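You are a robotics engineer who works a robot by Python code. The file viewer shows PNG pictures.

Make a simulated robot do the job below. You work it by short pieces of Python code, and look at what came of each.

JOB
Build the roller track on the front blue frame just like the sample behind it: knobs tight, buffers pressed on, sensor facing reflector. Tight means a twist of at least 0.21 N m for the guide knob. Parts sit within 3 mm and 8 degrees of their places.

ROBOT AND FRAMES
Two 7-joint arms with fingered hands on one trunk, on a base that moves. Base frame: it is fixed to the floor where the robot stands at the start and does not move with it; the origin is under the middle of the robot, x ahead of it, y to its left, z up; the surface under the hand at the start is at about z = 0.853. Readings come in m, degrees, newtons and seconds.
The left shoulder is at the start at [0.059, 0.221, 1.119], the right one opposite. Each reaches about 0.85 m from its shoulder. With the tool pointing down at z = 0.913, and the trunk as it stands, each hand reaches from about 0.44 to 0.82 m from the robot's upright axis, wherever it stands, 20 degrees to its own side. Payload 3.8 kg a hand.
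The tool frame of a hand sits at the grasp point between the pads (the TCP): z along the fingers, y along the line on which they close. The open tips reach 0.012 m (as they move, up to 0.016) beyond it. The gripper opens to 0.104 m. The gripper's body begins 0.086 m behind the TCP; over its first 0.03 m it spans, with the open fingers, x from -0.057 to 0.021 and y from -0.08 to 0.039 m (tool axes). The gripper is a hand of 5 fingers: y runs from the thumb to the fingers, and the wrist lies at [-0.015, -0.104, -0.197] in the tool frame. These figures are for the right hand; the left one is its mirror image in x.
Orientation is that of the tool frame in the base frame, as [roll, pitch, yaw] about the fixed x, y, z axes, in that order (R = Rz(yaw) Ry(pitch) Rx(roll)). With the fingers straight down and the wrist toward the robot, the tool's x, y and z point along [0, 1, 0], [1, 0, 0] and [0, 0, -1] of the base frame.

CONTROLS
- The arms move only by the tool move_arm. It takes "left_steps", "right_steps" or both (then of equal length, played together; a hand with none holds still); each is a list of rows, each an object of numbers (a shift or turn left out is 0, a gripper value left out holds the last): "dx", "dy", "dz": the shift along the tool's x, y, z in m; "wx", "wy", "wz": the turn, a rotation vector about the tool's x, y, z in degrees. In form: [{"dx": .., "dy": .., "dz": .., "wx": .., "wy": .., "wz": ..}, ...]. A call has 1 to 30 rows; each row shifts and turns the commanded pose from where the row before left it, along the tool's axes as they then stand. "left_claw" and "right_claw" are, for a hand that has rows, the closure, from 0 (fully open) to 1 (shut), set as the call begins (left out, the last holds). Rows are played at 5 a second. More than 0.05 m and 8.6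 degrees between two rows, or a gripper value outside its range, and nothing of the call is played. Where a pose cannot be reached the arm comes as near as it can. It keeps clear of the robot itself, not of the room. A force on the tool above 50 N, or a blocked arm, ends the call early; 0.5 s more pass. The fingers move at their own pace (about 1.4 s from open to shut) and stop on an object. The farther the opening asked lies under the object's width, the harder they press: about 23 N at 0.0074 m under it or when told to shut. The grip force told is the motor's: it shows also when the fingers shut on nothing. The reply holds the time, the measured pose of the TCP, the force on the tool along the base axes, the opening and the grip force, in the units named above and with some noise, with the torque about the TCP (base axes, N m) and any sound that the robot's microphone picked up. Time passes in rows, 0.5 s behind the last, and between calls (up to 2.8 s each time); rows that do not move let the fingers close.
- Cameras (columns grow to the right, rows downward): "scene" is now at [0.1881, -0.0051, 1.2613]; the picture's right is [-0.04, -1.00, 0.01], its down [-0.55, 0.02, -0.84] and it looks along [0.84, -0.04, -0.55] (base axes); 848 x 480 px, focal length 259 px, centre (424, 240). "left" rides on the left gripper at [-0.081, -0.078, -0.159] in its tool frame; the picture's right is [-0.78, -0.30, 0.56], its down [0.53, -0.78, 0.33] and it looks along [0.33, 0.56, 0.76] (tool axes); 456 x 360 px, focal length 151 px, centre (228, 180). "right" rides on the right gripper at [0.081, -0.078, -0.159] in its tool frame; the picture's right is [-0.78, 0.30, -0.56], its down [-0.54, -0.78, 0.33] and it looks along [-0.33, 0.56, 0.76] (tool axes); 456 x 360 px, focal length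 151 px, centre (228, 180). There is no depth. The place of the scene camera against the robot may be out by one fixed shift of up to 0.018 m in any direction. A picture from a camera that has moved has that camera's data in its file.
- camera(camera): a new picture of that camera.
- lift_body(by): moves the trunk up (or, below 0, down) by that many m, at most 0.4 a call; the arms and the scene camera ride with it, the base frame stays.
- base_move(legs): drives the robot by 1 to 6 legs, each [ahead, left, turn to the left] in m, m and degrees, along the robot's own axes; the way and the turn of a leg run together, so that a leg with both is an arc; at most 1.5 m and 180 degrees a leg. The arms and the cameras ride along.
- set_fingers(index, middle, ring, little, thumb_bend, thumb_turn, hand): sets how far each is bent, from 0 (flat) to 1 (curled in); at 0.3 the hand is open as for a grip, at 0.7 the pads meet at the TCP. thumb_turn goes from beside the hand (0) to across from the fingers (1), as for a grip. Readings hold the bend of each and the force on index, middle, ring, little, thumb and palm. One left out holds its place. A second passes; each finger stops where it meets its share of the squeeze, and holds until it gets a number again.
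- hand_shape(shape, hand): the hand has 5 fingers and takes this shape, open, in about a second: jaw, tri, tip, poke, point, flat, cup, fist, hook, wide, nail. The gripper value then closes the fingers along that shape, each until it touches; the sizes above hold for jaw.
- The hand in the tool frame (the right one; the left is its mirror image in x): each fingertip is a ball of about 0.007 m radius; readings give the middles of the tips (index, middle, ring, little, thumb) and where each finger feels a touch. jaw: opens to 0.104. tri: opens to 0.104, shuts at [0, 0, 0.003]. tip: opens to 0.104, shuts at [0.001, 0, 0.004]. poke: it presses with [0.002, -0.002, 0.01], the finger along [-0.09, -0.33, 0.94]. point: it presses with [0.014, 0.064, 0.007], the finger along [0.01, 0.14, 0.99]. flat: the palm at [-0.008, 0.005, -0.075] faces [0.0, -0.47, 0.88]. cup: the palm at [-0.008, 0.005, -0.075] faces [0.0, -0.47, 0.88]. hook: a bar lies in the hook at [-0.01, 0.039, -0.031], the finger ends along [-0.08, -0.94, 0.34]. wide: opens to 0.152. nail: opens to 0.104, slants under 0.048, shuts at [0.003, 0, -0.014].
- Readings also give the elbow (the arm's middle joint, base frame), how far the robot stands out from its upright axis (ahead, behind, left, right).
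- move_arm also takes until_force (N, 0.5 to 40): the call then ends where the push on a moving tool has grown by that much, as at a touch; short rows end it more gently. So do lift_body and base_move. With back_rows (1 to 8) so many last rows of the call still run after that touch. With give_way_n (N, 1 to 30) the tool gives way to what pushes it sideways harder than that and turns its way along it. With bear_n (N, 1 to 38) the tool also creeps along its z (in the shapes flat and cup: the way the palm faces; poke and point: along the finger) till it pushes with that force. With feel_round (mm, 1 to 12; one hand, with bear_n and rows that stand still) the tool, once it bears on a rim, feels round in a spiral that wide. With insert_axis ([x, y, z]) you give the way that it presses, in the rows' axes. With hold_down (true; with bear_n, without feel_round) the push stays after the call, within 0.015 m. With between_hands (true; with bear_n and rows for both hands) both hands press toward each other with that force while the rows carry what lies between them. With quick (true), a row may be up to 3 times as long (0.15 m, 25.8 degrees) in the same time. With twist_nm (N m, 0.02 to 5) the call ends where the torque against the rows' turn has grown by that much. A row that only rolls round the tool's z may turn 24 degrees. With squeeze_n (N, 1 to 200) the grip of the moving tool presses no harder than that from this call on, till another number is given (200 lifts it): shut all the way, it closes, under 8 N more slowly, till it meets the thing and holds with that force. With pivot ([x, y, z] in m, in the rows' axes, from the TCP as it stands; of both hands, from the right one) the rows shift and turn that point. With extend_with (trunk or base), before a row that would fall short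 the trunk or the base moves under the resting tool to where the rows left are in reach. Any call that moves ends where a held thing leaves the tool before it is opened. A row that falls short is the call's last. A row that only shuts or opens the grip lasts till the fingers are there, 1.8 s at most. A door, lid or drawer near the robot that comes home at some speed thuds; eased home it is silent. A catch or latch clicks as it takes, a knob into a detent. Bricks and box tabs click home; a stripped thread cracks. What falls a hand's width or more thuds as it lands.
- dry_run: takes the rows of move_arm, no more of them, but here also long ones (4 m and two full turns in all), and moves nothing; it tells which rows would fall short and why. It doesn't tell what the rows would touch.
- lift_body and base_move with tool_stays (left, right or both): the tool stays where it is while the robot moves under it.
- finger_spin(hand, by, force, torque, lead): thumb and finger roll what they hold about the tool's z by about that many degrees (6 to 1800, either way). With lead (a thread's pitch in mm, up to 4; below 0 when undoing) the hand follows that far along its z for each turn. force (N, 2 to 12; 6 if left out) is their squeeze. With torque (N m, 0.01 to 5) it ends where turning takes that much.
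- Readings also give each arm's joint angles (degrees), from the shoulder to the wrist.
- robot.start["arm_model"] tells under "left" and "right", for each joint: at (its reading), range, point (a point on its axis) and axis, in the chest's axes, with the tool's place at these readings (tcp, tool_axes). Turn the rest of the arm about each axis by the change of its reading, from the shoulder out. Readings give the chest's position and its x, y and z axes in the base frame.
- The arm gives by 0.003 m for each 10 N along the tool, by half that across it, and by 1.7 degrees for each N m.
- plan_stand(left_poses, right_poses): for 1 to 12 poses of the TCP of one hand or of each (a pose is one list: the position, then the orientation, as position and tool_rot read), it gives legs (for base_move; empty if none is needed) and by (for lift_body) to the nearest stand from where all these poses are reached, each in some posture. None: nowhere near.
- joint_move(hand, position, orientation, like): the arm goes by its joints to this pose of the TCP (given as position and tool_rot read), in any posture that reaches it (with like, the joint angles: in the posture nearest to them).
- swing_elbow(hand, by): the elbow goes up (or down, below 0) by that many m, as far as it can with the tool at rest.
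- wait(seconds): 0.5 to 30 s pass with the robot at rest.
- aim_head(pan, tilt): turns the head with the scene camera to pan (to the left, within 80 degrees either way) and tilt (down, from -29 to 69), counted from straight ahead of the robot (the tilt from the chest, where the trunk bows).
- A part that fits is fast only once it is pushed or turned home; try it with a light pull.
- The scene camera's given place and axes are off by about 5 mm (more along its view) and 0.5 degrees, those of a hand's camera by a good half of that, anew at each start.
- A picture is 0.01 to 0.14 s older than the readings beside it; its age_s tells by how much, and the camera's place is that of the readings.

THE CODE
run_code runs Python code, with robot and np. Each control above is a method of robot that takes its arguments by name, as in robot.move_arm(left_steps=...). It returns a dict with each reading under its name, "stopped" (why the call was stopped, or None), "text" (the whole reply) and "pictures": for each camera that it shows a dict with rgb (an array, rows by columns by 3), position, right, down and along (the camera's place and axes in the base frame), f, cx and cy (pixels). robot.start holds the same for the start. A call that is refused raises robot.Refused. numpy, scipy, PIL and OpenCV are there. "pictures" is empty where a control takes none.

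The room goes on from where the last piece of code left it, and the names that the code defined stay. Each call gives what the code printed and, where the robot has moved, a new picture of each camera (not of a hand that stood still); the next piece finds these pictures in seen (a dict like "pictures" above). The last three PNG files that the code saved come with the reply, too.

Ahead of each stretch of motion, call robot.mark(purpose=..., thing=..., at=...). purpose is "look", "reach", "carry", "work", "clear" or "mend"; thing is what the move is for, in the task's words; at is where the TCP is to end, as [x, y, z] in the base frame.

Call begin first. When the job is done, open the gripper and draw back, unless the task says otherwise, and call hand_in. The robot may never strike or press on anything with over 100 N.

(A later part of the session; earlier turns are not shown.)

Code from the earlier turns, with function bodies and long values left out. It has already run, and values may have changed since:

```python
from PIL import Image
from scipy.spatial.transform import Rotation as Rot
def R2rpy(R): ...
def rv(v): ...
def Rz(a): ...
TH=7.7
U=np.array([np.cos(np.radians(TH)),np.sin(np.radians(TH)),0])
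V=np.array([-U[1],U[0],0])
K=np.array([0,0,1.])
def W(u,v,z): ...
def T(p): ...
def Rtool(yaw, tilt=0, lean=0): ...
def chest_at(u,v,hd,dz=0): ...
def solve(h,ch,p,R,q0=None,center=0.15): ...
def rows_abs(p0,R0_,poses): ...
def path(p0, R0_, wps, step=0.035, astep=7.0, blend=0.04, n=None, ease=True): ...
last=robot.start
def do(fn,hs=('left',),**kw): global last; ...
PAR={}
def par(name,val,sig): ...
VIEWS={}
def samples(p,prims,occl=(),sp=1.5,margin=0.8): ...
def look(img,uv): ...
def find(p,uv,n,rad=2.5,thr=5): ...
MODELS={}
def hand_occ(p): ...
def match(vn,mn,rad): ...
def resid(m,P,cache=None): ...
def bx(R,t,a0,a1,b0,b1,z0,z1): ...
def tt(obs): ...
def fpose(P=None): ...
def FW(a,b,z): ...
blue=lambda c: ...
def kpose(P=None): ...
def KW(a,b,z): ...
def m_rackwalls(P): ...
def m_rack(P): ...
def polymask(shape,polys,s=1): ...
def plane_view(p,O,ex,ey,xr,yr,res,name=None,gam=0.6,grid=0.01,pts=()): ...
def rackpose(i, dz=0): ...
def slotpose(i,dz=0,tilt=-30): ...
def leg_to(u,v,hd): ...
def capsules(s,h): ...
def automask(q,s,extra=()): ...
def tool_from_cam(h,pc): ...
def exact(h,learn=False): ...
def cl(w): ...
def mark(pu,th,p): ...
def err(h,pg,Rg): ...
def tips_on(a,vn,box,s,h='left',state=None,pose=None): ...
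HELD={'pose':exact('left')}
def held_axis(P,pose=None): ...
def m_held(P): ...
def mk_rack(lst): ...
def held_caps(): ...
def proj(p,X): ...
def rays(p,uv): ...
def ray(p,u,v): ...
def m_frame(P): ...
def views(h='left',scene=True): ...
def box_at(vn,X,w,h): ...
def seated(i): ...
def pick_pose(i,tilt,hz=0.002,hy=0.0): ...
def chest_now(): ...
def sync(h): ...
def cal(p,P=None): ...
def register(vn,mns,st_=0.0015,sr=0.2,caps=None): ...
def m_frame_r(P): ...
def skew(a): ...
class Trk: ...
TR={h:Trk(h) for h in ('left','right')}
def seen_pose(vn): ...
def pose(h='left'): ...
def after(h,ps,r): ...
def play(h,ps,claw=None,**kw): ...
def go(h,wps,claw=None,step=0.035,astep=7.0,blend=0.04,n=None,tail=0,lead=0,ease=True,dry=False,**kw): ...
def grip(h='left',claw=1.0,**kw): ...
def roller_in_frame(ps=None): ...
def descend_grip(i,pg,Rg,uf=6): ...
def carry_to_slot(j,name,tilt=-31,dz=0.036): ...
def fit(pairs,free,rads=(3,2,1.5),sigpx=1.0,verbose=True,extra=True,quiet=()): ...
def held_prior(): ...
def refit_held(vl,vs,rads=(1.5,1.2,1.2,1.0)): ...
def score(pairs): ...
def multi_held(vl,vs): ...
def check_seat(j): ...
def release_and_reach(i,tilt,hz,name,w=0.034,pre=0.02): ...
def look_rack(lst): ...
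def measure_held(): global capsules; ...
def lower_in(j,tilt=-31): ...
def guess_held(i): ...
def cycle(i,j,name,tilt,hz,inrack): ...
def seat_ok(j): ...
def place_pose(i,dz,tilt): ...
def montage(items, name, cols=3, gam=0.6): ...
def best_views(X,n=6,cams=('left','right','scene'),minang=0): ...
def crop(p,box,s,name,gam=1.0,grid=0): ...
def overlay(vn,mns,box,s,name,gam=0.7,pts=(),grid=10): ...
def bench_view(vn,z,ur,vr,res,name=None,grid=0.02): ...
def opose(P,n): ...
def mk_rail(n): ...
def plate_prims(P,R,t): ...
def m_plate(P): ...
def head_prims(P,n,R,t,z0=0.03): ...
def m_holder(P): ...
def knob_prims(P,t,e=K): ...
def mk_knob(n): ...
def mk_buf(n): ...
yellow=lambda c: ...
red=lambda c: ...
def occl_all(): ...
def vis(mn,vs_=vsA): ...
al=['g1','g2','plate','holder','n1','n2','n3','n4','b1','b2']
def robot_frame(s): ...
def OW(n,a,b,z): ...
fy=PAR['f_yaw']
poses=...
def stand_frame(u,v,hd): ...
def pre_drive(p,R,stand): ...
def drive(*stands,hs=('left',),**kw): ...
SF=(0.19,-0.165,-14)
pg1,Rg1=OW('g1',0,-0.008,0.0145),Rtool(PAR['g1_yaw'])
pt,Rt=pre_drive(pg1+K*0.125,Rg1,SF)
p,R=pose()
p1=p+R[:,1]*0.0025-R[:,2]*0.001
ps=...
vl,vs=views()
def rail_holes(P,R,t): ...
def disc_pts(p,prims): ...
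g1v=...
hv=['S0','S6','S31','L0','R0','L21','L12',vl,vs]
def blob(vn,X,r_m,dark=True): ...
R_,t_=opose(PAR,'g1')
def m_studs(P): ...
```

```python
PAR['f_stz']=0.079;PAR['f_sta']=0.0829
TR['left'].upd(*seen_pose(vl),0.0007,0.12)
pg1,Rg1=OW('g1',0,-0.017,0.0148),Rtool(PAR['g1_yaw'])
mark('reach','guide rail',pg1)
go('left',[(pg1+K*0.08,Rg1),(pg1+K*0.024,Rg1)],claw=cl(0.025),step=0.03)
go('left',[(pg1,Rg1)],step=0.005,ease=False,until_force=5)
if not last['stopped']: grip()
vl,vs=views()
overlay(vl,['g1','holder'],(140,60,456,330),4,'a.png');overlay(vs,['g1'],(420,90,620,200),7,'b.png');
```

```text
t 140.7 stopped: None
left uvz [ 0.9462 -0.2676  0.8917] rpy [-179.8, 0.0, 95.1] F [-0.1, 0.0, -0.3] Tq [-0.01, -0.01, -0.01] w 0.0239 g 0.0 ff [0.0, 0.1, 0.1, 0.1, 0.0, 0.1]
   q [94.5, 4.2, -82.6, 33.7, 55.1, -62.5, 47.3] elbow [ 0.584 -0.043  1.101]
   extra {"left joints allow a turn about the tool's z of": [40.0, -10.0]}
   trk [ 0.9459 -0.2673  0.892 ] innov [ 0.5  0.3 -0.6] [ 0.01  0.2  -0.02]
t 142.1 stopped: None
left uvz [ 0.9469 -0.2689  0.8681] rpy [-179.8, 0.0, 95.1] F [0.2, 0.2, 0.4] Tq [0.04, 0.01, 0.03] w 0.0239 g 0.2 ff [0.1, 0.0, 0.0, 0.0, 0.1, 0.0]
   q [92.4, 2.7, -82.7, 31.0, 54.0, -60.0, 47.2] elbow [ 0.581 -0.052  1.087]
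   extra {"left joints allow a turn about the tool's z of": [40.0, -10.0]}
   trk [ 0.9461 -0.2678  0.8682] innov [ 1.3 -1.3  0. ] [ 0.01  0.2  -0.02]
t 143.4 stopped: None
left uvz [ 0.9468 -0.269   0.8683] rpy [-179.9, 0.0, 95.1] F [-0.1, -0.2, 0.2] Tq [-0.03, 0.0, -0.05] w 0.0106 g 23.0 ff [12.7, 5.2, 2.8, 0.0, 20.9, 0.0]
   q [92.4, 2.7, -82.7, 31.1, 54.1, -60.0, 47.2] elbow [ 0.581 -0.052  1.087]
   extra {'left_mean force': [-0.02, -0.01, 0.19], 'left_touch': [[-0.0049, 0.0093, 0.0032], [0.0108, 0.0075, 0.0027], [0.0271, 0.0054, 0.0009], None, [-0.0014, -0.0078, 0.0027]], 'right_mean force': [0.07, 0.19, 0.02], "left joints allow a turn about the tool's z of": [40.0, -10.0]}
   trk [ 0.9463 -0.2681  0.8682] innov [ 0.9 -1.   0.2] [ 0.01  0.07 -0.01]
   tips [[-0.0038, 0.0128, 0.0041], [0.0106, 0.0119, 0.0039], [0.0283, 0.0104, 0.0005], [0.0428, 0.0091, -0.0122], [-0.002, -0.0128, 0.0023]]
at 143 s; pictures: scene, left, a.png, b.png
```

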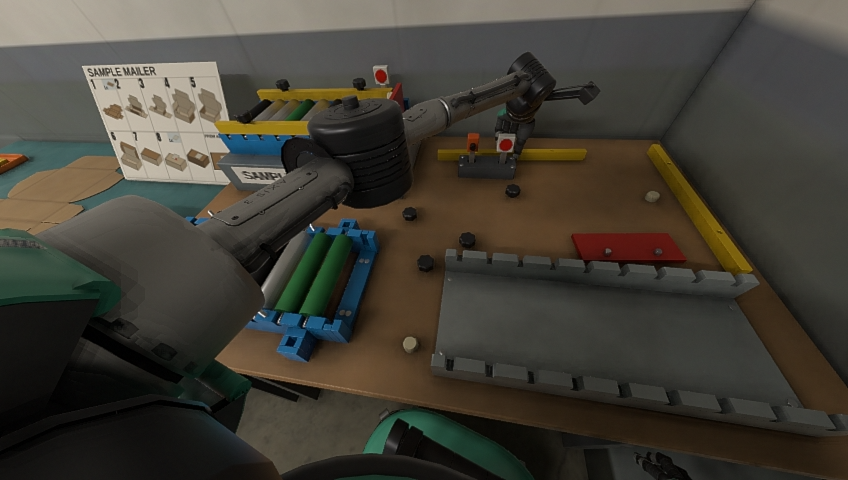

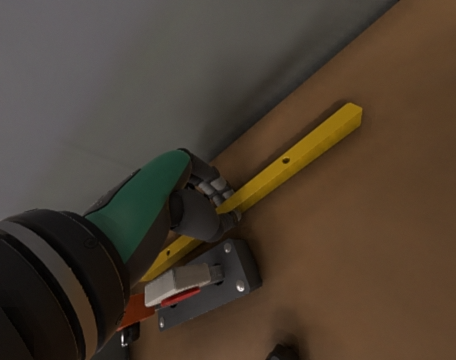

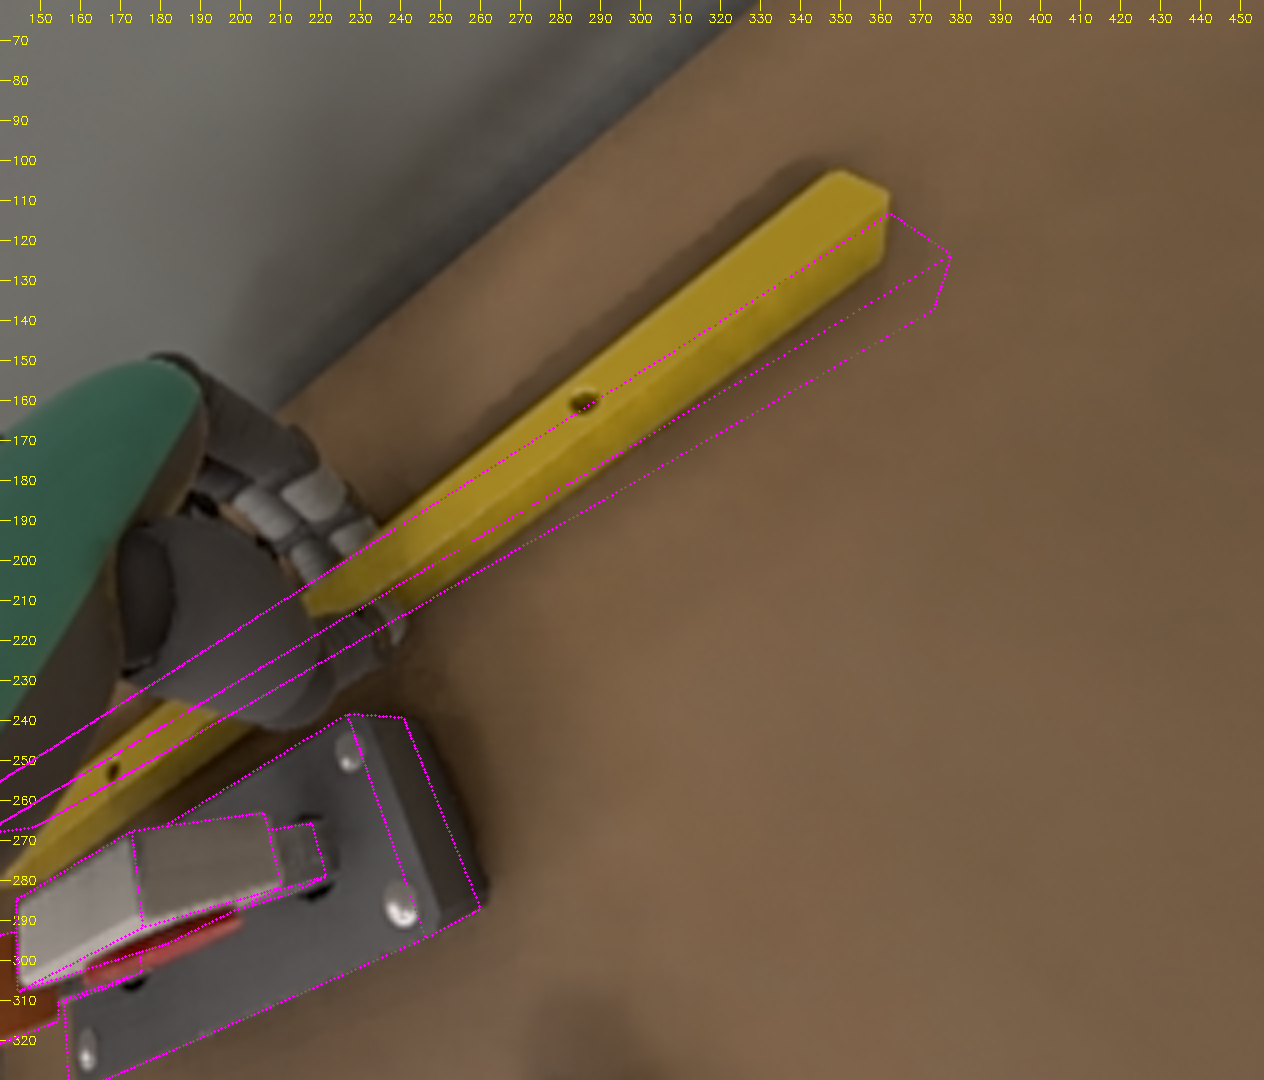

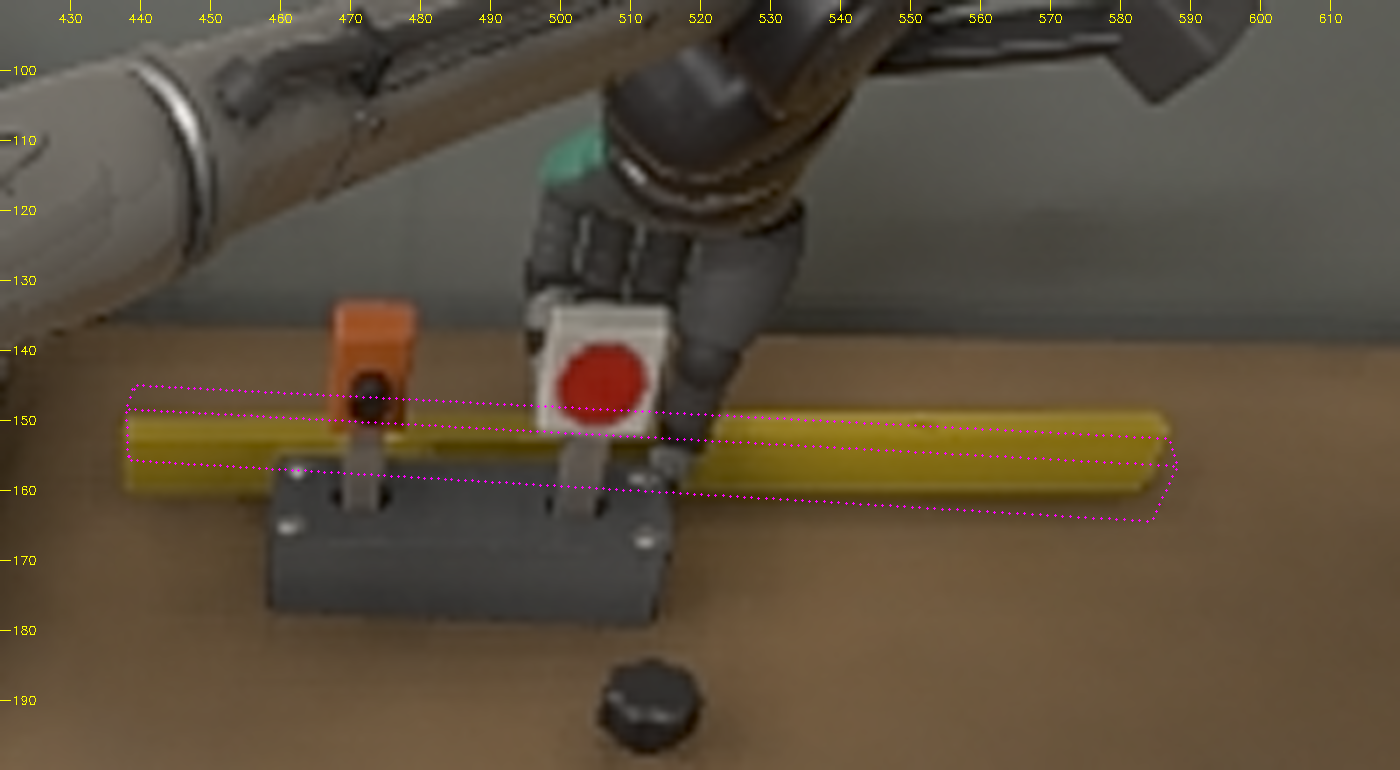

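```python
def set_held(Rw,tw,h='left',ps=None,sp=0.004,sr=4):
    p,R=ps or pose(h);HELD['R0']=R.T@Rw;t=R.T@(tw-p);HELD['pose']=(p,R);HELD['h']=h
    for k,v in zip('xyz',t): par('j_t'+k,float(v),sp);par('j_r'+k,0.0,sr)
def held_rel(P=None):
    P=P or PAR;return rv([P['j_r'+k] for k in 'xyz'])@HELD['R0'],np.array([P['j_t'+k] for k in 'xyz'])
def held_world(P=None,ps=None):
    p,R=ps or HELD['pose'];Rr,tr=held_rel(P);return R@Rr,p+R@tr
def rebase(sp=0.002,sr=2):
    Rr,tr=held_rel();HELD['R0']=Rr
    for k,v in zip('xyz',tr): par('j_t'+k,float(v),sp);par('j_r'+k,0.0,sr)
def tool_for(Rw,tw):
    Rr,tr=held_rel();R=Rw@Rr.T;return tw-R@tr,R
def m_hrail(P):
    R,t=held_world(P);return [bx(R,t,-P['g_w'],P['g_w'],-P['g_l'],P['g_l'],-P['g_h']/2,P['g_h']/2)]
MODELS['hrail']=(m_hrail,yellow)
set_held(Rz(TH+PAR['g1_yaw']+5.7),OW('g1',-0.0017,0,PAR['g_h']/2))
VIEWS[vl]['occ']=m_holder(PAR);VIEWS[vs]['occ']=m_holder(PAR)
fit([(vl,'hrail'),(vs,'hrail')],['j_*'],rads=(5,3,2,1.5))
R_,t_=held_world();print(T(t_),R2rpy(R_))
hp=[R_@np.array([0,s*0.1,PAR['g_h']/2])+t_ for s in (-1,1)]
overlay(vl,['hrail'],(130,90,380,300),5,'a.png',pts=hp);
```

```text
L34/hrail n82 0.04; S34/hrail n115 0.15;
j_tx 0.0138(0.0006), j_rx 2.7505(2.1788), j_ty -0.0022(0.0009), j_ry -0.1487(0.4936), j_tz 0.0040(0.0009), j_rz -0.8748(0.4343)
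[ 0.9447 -0.2542  0.8643] [ 0.148   2.7507 11.6932]
at 143 s; pictures: a.png
```

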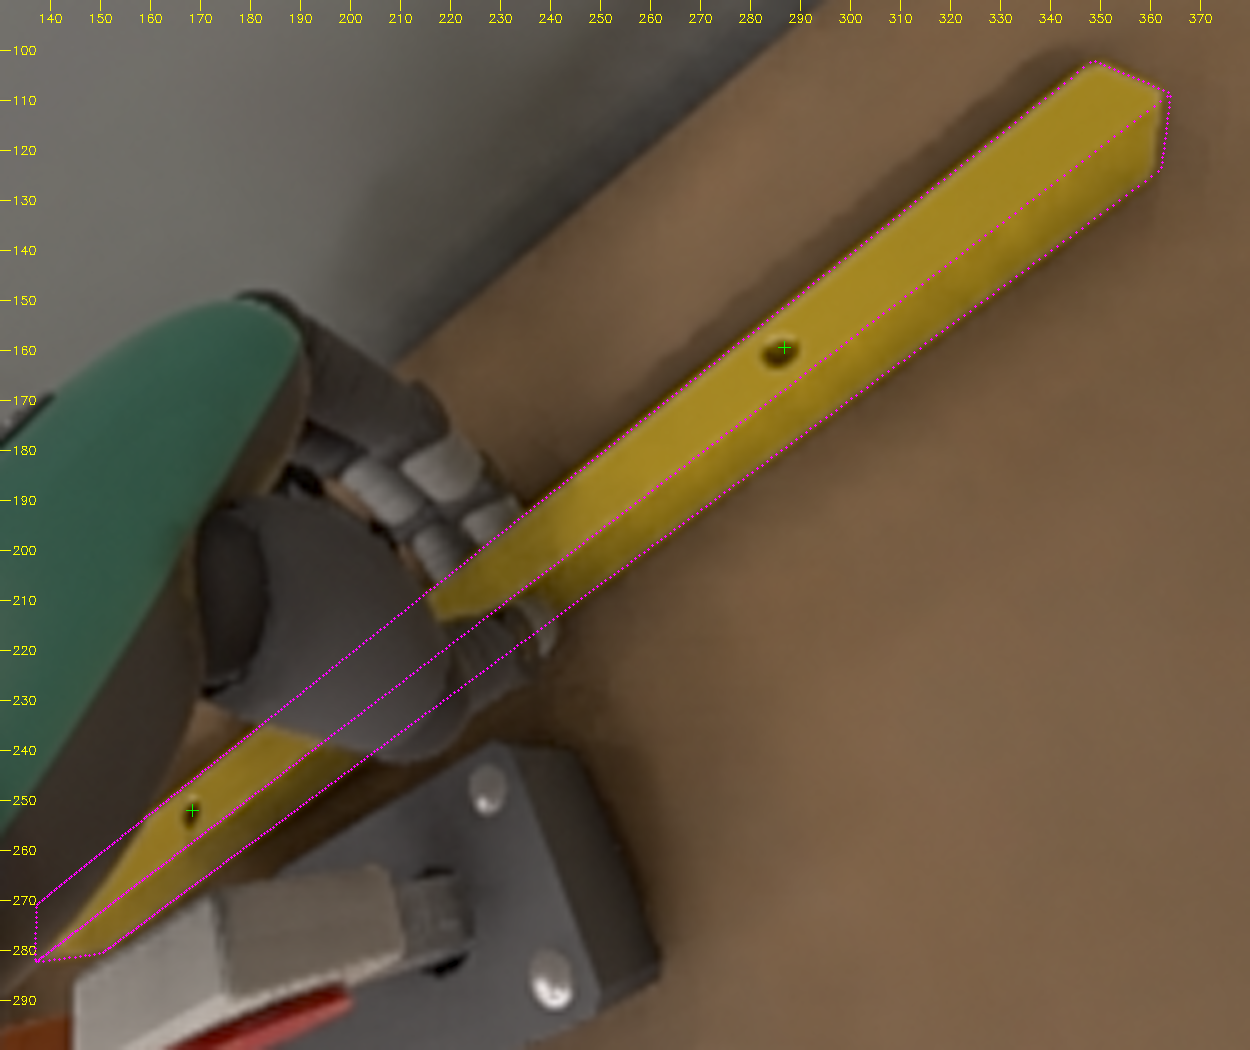

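```python
import inspect
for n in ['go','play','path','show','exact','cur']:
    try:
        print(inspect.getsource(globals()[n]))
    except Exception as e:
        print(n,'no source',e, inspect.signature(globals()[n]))
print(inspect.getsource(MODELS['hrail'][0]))
print(MODELS['hrail'][1:], MODELS['studs'][1:])
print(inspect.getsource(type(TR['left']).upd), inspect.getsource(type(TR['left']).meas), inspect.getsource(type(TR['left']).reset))
print({k:round(PAR[k],4) for k in PAR if k.startswith('j_') or k.startswith('f_') or k.startswith('g')})
Image.fromarray(VIEWS['S34']['rgb']).resize((1696,960),Image.LANCZOS).save('a.png')
overlay('L34',['hrail'],np.array([0,0,456,360]),3,'b.png')
```

```text
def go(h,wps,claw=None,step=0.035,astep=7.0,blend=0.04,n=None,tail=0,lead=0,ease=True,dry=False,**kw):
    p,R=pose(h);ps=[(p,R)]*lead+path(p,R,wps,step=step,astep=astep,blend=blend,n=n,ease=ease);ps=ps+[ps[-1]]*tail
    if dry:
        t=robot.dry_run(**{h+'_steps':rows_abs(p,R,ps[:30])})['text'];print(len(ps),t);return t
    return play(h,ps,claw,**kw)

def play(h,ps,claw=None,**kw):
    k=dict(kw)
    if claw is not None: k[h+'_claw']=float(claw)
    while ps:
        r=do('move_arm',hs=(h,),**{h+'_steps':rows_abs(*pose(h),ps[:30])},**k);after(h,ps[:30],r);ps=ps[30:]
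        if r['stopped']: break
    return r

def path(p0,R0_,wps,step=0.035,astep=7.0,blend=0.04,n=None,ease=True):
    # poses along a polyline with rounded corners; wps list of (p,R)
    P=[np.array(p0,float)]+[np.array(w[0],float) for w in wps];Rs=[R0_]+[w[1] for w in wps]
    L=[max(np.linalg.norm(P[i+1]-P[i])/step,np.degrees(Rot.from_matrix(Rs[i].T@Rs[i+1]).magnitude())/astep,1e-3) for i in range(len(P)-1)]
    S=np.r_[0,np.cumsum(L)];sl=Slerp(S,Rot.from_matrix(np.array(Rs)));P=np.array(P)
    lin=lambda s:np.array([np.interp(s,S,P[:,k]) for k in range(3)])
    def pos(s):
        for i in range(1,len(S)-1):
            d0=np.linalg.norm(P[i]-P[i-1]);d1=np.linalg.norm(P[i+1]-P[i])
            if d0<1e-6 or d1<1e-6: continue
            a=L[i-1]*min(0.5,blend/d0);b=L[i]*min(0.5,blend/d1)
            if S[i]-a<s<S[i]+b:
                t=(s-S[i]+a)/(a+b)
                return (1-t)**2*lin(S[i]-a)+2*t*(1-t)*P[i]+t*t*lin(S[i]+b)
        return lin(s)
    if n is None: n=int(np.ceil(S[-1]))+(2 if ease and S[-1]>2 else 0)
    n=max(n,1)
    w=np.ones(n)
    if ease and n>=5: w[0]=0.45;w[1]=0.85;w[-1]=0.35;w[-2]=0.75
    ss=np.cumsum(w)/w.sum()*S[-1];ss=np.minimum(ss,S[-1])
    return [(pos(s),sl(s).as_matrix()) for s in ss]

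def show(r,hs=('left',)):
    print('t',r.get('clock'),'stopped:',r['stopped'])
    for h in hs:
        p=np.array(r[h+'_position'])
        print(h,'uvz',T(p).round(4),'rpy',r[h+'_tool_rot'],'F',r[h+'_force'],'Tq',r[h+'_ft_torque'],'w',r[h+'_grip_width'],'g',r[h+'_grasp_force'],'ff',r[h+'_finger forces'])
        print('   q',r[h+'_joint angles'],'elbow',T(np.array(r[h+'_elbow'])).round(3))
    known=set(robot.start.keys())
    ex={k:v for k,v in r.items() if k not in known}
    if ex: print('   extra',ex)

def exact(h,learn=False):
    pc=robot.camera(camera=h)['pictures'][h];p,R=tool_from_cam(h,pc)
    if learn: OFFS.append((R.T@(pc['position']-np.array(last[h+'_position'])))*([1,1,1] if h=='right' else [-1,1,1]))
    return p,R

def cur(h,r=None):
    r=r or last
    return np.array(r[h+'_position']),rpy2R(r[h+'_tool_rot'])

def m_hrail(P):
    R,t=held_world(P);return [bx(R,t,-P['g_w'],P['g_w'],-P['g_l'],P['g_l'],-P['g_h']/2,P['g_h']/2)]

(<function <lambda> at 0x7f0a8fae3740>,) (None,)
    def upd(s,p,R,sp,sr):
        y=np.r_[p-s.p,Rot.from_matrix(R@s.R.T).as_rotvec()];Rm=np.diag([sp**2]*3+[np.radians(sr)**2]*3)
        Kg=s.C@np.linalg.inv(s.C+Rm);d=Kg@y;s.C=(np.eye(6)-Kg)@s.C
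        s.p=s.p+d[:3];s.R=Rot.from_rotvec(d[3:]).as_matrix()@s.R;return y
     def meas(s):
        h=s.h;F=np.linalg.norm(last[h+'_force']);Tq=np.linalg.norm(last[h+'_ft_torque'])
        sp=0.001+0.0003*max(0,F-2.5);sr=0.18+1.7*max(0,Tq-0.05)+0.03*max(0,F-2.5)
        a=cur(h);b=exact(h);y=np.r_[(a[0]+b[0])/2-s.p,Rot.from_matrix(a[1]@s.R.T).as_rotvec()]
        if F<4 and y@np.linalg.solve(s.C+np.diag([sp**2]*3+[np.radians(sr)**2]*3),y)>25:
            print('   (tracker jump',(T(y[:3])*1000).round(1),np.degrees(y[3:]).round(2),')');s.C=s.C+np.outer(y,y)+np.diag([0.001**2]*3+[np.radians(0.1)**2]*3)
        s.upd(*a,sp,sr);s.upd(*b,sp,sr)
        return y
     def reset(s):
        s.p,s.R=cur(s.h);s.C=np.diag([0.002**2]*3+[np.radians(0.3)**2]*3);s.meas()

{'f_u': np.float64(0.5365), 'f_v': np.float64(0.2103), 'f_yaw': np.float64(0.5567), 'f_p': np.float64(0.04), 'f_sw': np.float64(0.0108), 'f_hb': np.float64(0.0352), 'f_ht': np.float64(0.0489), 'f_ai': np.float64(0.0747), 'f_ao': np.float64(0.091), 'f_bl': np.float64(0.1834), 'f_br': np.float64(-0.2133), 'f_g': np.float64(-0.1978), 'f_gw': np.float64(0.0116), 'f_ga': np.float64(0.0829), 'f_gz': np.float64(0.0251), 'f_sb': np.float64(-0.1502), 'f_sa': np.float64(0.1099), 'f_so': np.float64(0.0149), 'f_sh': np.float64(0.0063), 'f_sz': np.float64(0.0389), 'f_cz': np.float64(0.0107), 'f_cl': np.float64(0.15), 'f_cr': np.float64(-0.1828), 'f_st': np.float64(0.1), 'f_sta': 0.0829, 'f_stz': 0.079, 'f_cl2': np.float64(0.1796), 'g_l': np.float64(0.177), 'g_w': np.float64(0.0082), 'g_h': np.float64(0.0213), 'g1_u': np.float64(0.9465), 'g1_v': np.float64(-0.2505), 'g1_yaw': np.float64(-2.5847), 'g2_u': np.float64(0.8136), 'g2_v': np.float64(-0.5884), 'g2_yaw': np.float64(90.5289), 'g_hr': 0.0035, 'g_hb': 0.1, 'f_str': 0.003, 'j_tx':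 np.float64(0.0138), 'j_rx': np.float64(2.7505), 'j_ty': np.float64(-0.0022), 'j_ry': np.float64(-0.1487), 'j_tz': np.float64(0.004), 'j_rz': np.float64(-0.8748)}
at 143 s; pictures: a.png, b.png
```

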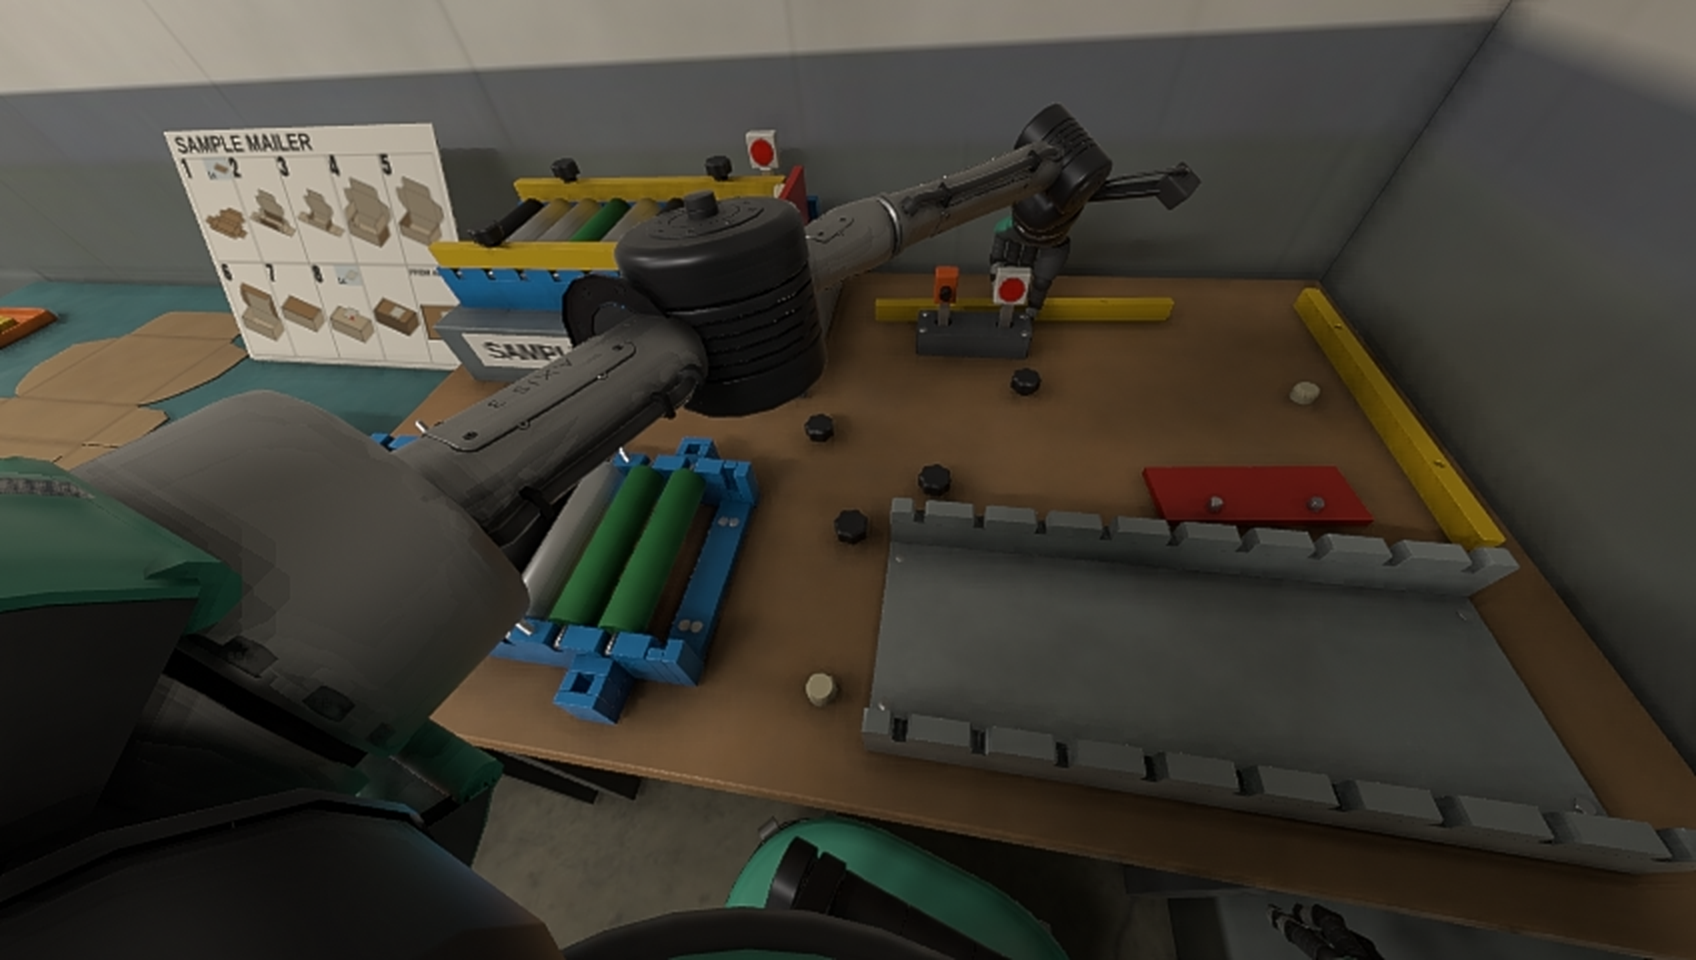

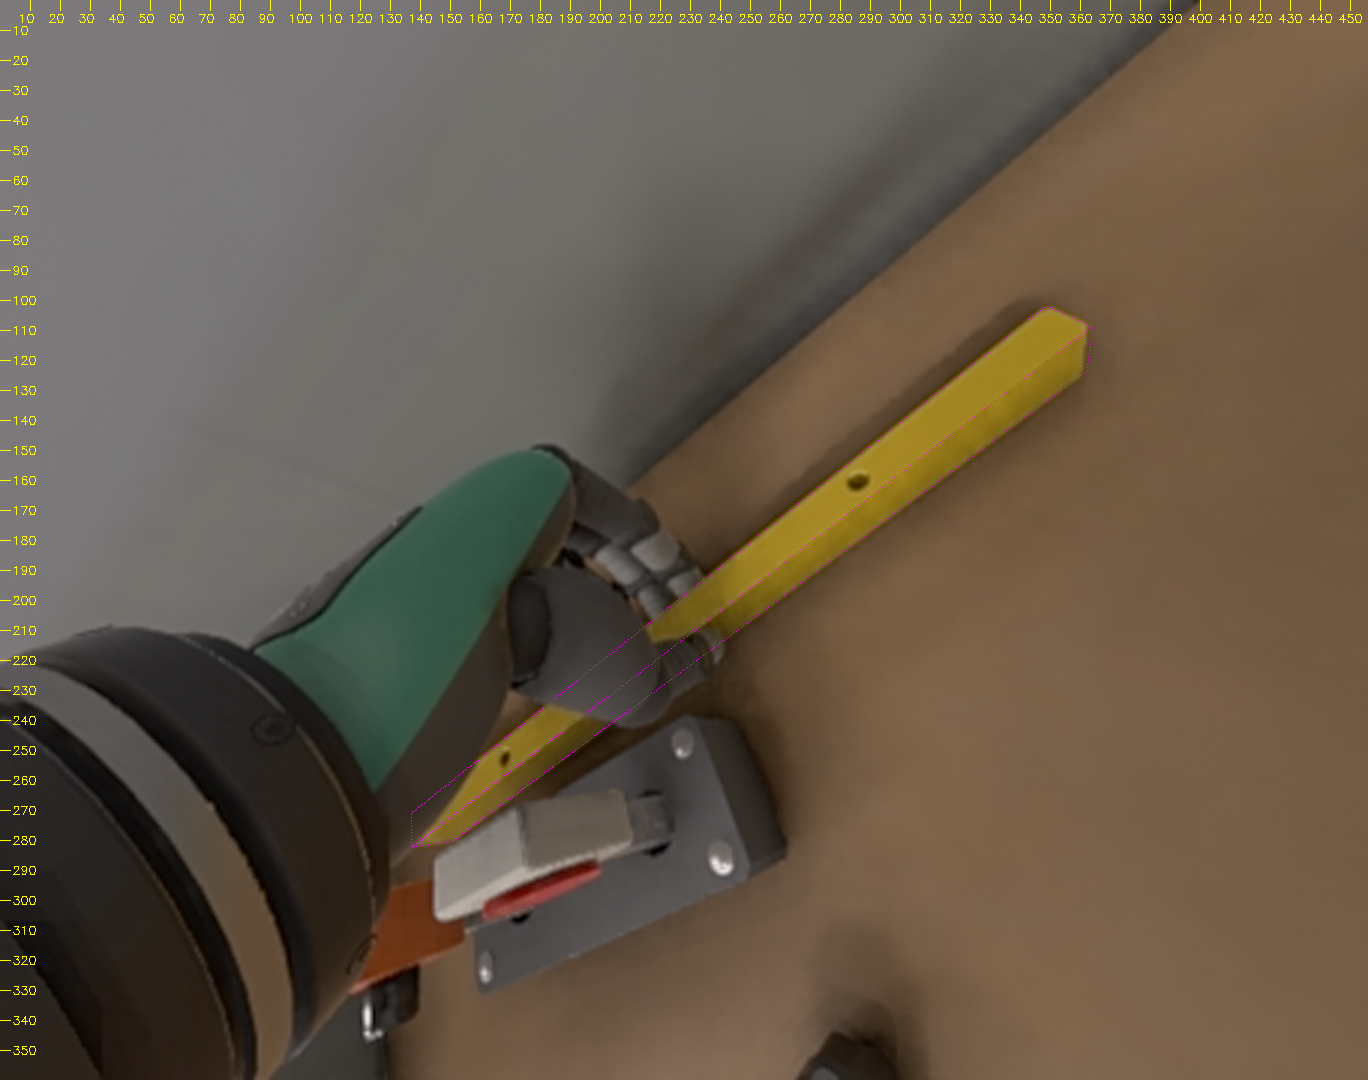

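```python
p,R=pose('left');HELD['pose']=(p,R)
Rw,tw=held_world();print(Rot.from_matrix(Rw).as_euler('xyz',degrees=True),T(tw))
Rf,tf=fpose();print(Rot.from_matrix(Rf).as_euler('xyz',degrees=True),T(tf))
zt=PAR['zt']
# keep hand vertical for the hover; only yaw the rail into line
yawr=Rot.from_matrix(Rw).as_euler('xyz',degrees=True)[2];yawf=Rot.from_matrix(Rf).as_euler('xyz',degrees=True)[2]
Rh=Rz(yawf-yawr)@R
c=FW(0.0829,0,0.079+0.018+0.0107)
ph=c-Rh@held_rel()[1];print(T(ph))
p1=p+[0,0,0.128]
wps=[(p1+[0,0,0.005],R),(W(0.66,-0.20,p1[2]+0.005),Rh),(W(0.622,0.10,p1[2]),Rh),(ph,Rh)]
go('left',wps,step=0.045,blend=0.03,dry=True)
ps=path(p,R,wps,step=0.045,blend=0.03)
q=np.array(last['left_joint angles'])
for pp,RR in ps:
    q,err,mar,pts=solve('left',chest_now(),pp,RR,q,center=0.05);print(T(pp).round(3),q.round(0),np.round(err,4),round(mar),T(pts[3]).round(3))
```

```text
[ 0.148   2.7507 11.6932] [ 0.9447 -0.2542  0.8643]
[0.     0.     8.2567] [0.5365 0.2103 0.8534]
[0.6201 0.1972 0.965 ]
21 left hand would fall short: row 15, 16, 17 (row 15: joint 4 at its end (1 is at the shoulder); short by 0.012 m and 0.0 degrees; another posture of the arm reaches the last pose; with extend_with the robot looks for a place from which the rows are in reach)
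left fingertips at the last pose, as now bent (base frame): [[0.602, 0.275, 0.961], [0.6, 0.29, 0.961], [0.598, 0.307, 0.964], [0.597, 0.322, 0.977], [0.576, 0.277, 0.963]]
[ 0.946 -0.268  0.888] [ 93.   5. -79.  35.  51. -63.  48.] 0.0 28 [ 0.586 -0.042  1.09 ]
[ 0.946 -0.268  0.924] [ 95.   5. -76.  36.  51. -67.  46.] 0.0 28 [ 0.588 -0.041  1.105]
[ 0.946 -0.268  0.967] [ 99.   4. -74.  34.  52. -70.  44.] 0.0 27 [ 0.587 -0.045  1.124]
[ 0.934 -0.265  0.997] [101.   7. -74.  42.  53. -75.  45.] 0.0 30 [ 0.591 -0.028  1.135]
[ 0.896 -0.256  1.001] [100.  17. -76.  61.  54. -80.  54.] 0.0 35 [0.598 0.021 1.13 ]
[ 0.855 -0.246  1.001] [102.  24. -79.  77.  56. -84.  61.] 0.0 31 [0.597 0.059 1.134]
[ 0.813 -0.236  1.001] [104.  30. -83.  90.  59. -86.  68.] 0.0 29 [0.592 0.089 1.144]
[ 0.771 -0.226  1.001] [107.  35. -86. 101.  62. -87.  75.] 0.0 28 [0.585 0.113 1.156]
[ 0.729 -0.217  1.001] [111.  39. -89. 111.  65. -88.  80.] 0.0 27 [0.577 0.132 1.168]
[ 0.688 -0.207  1.001] [115.  42. -91. 120.  67. -89.  86.] 0.0 24 [0.569 0.147 1.18 ]
[ 0.66  -0.184  1.001] [117.  47. -92. 128.  69. -90.  88.] 0.0 16 [0.557 0.171 1.184]
[ 0.653 -0.143  1.   ] [116.  56. -91. 134.  69. -90.  85.] 0.0 10 [0.534 0.211 1.173]
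[ 0.647 -0.101  1.   ] [114.  66. -88. 139.  69. -89.  80.] 0.0 5 [0.502 0.249 1.156]
[ 0.642 -0.058  0.999] [110.  77. -83. 143.  70. -88.  73.] 0.0 1 [0.461 0.283 1.14 ]
[ 0.637 -0.016  0.998] [108.  87. -80. 144.  72. -85.  65.] 0.0055 0 [0.415 0.307 1.131]
[0.631 0.027 0.997] [107.  98. -79. 144.  76. -81.  55.] 0.0103 0 [0.365 0.322 1.124]
[0.626 0.069 0.997] [105. 108. -76. 144.  79. -76.  45.] 0.0089 0 [0.311 0.329 1.122]
[0.622 0.111 0.992] [100. 119. -74. 144.  82. -69.  36.] 0.0015 0 [0.257 0.325 1.127]
[0.621 0.152 0.979] [ 98. 126. -76. 141.  84. -63.  27.] 0.0 3 [0.223 0.317 1.132]
[0.62  0.183 0.97 ] [ 97. 129. -78. 138.  86. -60.  20.] 0.0 6 [0.207 0.312 1.133]
[0.62  0.197 0.965] [ 97. 130. -80. 136.  87. -59.  17.] 0.0 8 [0.201 0.31  1.134]
at 143 s; pictures: scene
```

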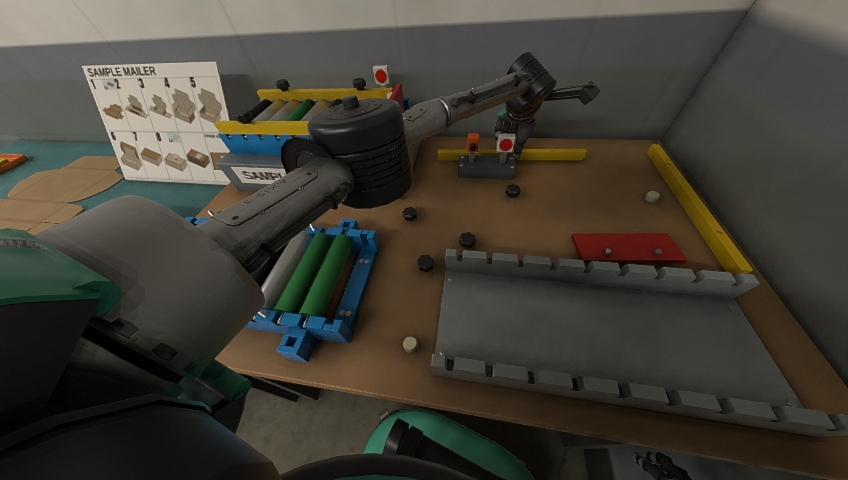

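```python
wps=[(p1+[0,0,0.005],R),(W(0.675,-0.20,p1[2]+0.005),Rh),(W(0.662,0.07,p1[2]),Rh),(ph,Rh)]
t=go('left',wps,step=0.045,blend=0.03,dry=True)
if 'short' not in t.split('\n')[0]:
    mark('carry','guide rail',ph)
    go('left',wps,step=0.045,blend=0.03)
    vl,vs=views('left');print(vl,vs)
    HELD['pose']=pose('left')
    overlay(vl,['hrail','frameR','studs'],np.array([0,0,456,360]),3,'b.png')
    overlay(vs,['hrail','frameR','studs'],np.array([100,60,460,380]),4,'a.png')
```

```text
21 every row is in reach
left fingertips at the last pose, as now bent (base frame): [[0.602, 0.275, 0.961], [0.6, 0.29, 0.961], [0.598, 0.307, 0.964], [0.596, 0.322, 0.977], [0.576, 0.277, 0.963]]
t 148.3 stopped: None
left uvz [0.6202 0.1991 0.965 ] rpy [-179.8, 0.0, 91.5] F [0.1, -0.1, -1.9] Tq [-0.05, -0.01, 0.0] w 0.0092 g 23.1 ff [11.9, 5.8, 3.5, 0.0, 21.0, 0.0]
   q [102.1, 129.7, -82.4, 135.9, 86.0, -61.8, 16.1] elbow [0.201 0.313 1.118]
   extra {'left_touch': [[-0.0052, 0.0095, 0.0033], [0.0095, 0.007, 0.0036], [0.0266, 0.0046, -0.0002], None, [-0.0002, -0.0083, 0.0025]], "left joints allow a turn about the tool's z of": [130.0, -80.0]}
   trk [0.6205 0.1987 0.9651] innov [0.3 2.5 0.1] [ 0.03  0.16 -0.16]
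L35 S35
at 148 s; pictures: scene, left, b.png, a.png
```

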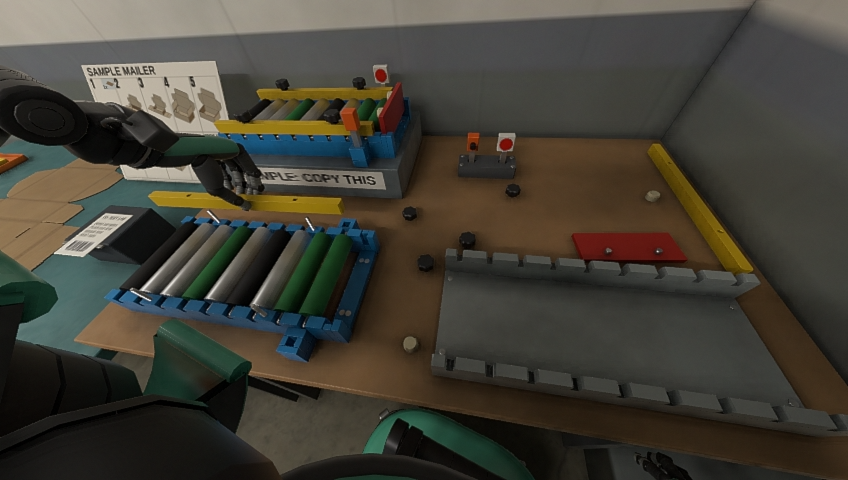

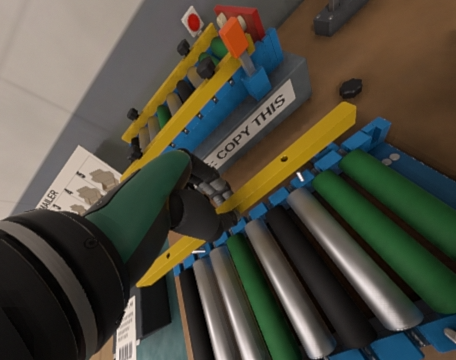

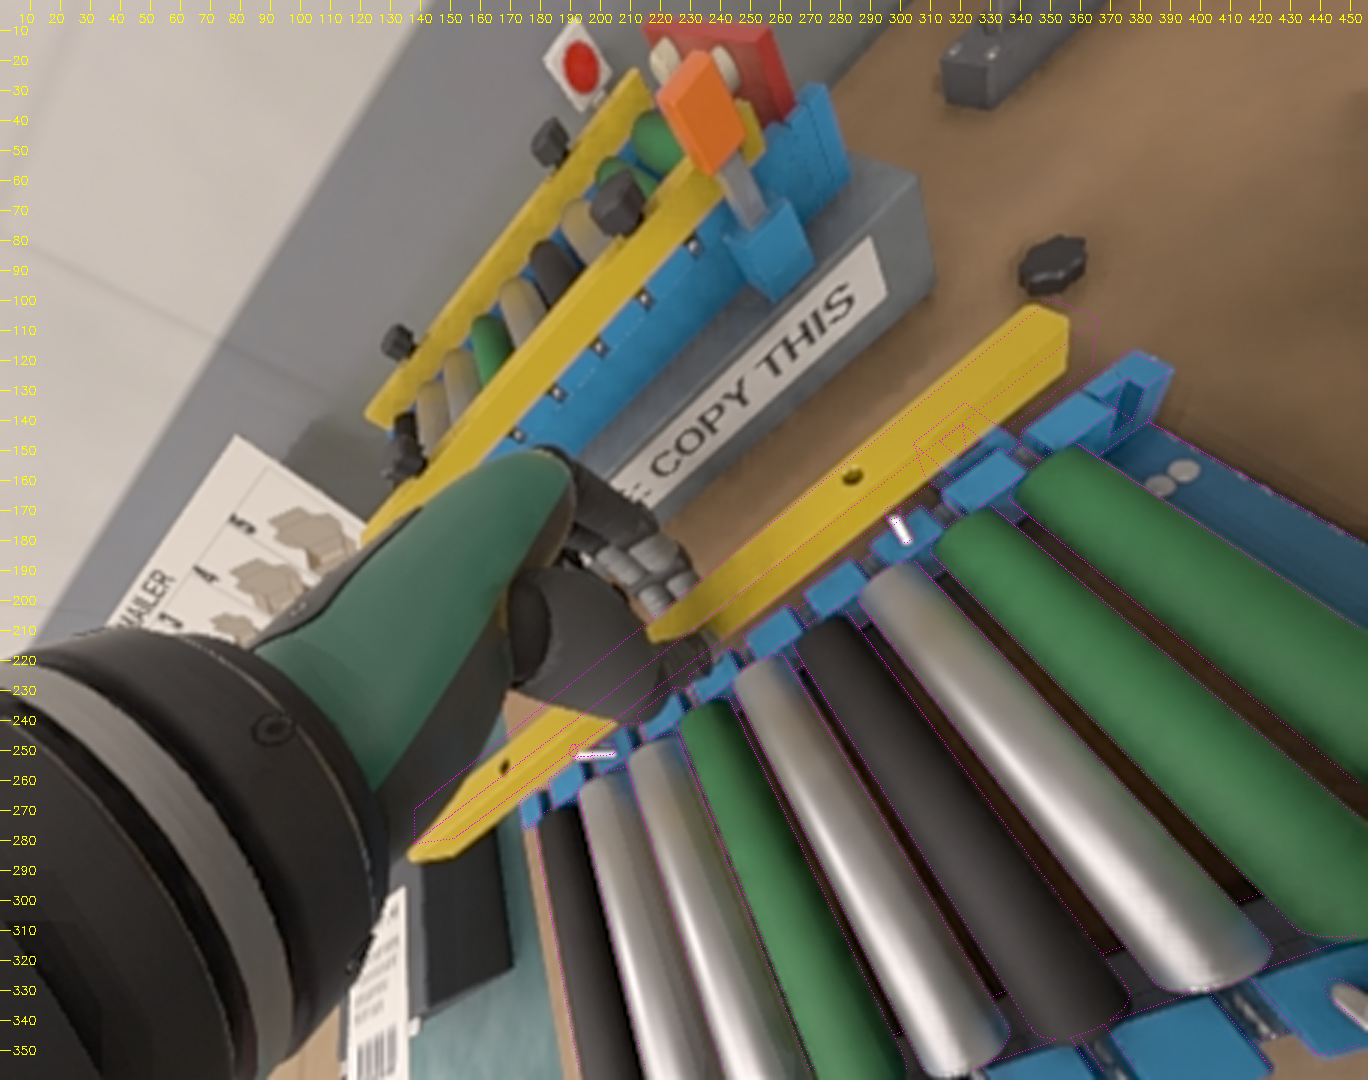

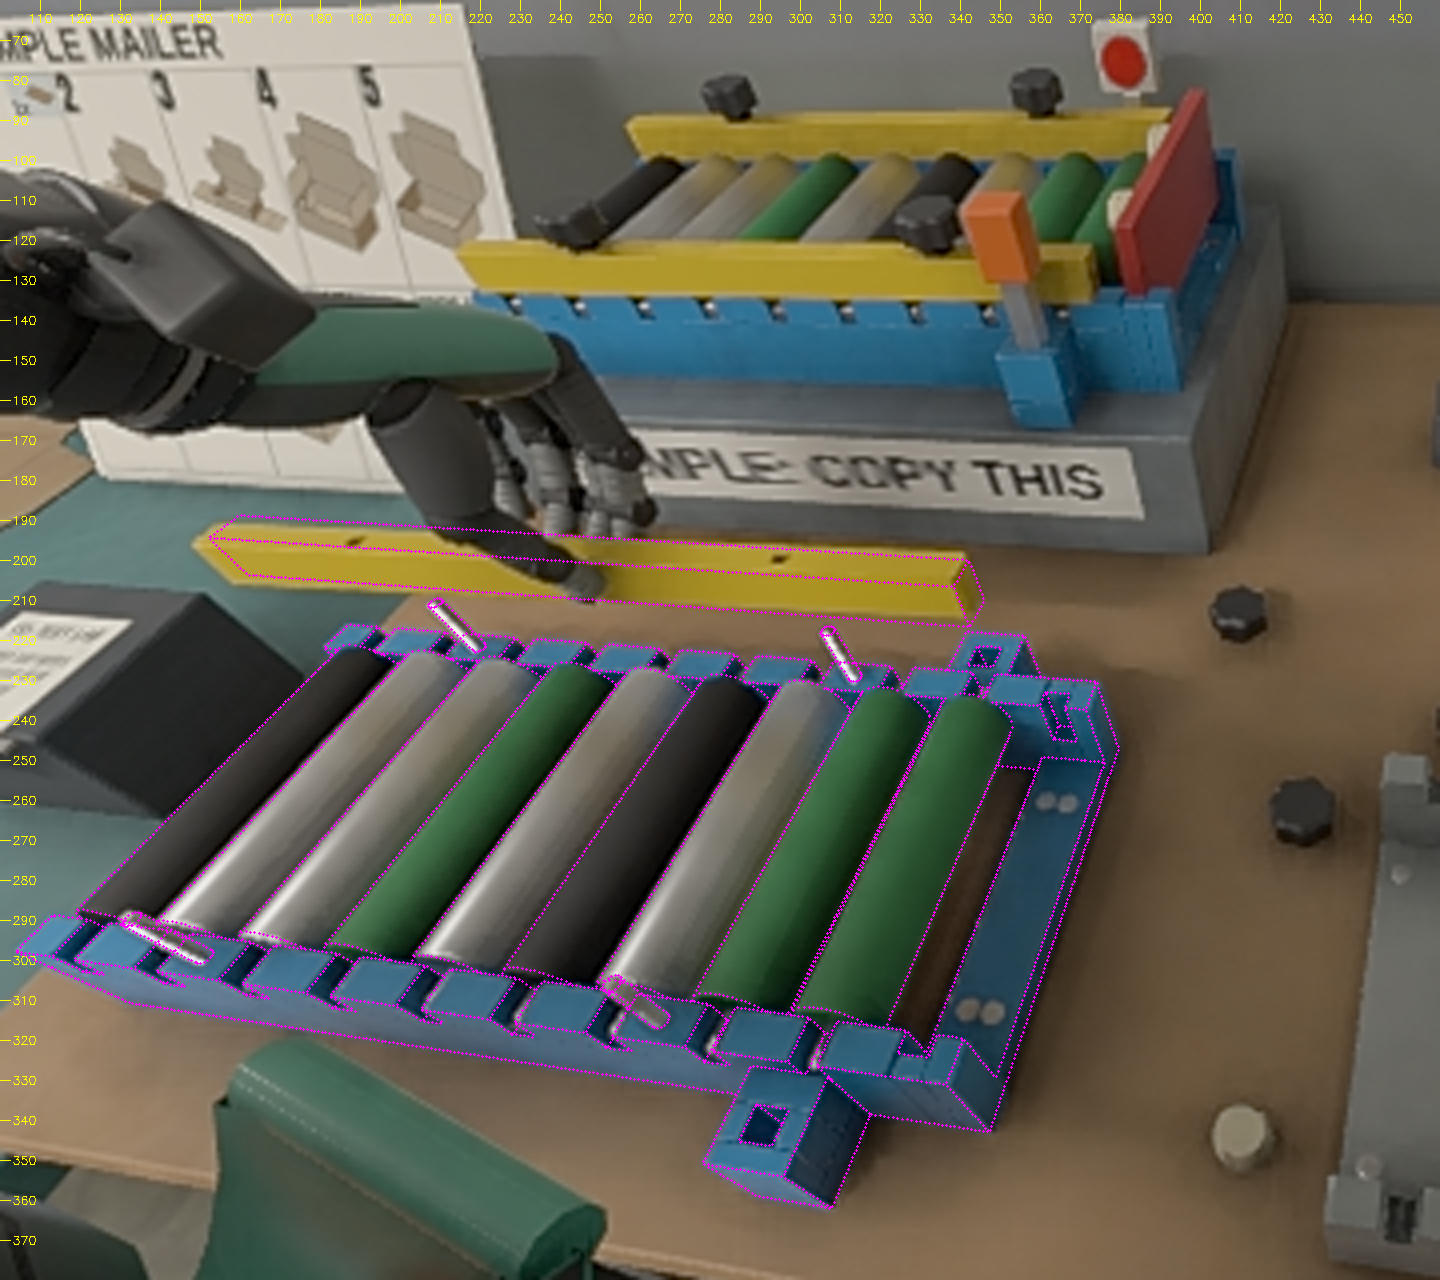

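```python
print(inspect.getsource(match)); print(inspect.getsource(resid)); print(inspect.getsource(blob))
def railcaps():
    Rw,tw=held_world();return [(tw-Rw[:,1]*0.18,tw+Rw[:,1]*0.18,0.02)]
register(vl,['frameR'],caps=railcaps());register(vs,['frameR'],caps=railcaps())
rebase(0.004,5)
fit([(vl,'hrail'),(vs,'hrail')],['j_*'],rads=(6,4,2.5,1.5,1.5))
Rw,tw=held_world();Rf,tf=fpose()
print(Rot.from_matrix(Rf.T@Rw).as_euler('xyz',degrees=True),Rf.T@(tw-tf))
holes=lambda z=1:[held_world()[1]+held_world()[0]@[0,s*0.1,z*PAR['g_h']/2] for s in (-1,1)]
overlay(vl,['hrail','studs'],np.array([120,90,380,300]),6,'b.png',pts=holes())
overlay(vs,['hrail','studs'],np.array([140,170,360,250]),8,'a.png',pts=holes())
```

```text
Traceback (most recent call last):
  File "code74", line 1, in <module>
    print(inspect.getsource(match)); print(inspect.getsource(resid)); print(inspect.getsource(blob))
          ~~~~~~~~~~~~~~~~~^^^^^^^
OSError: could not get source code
at 148 s; pictures: none, as the robot has not moved
```

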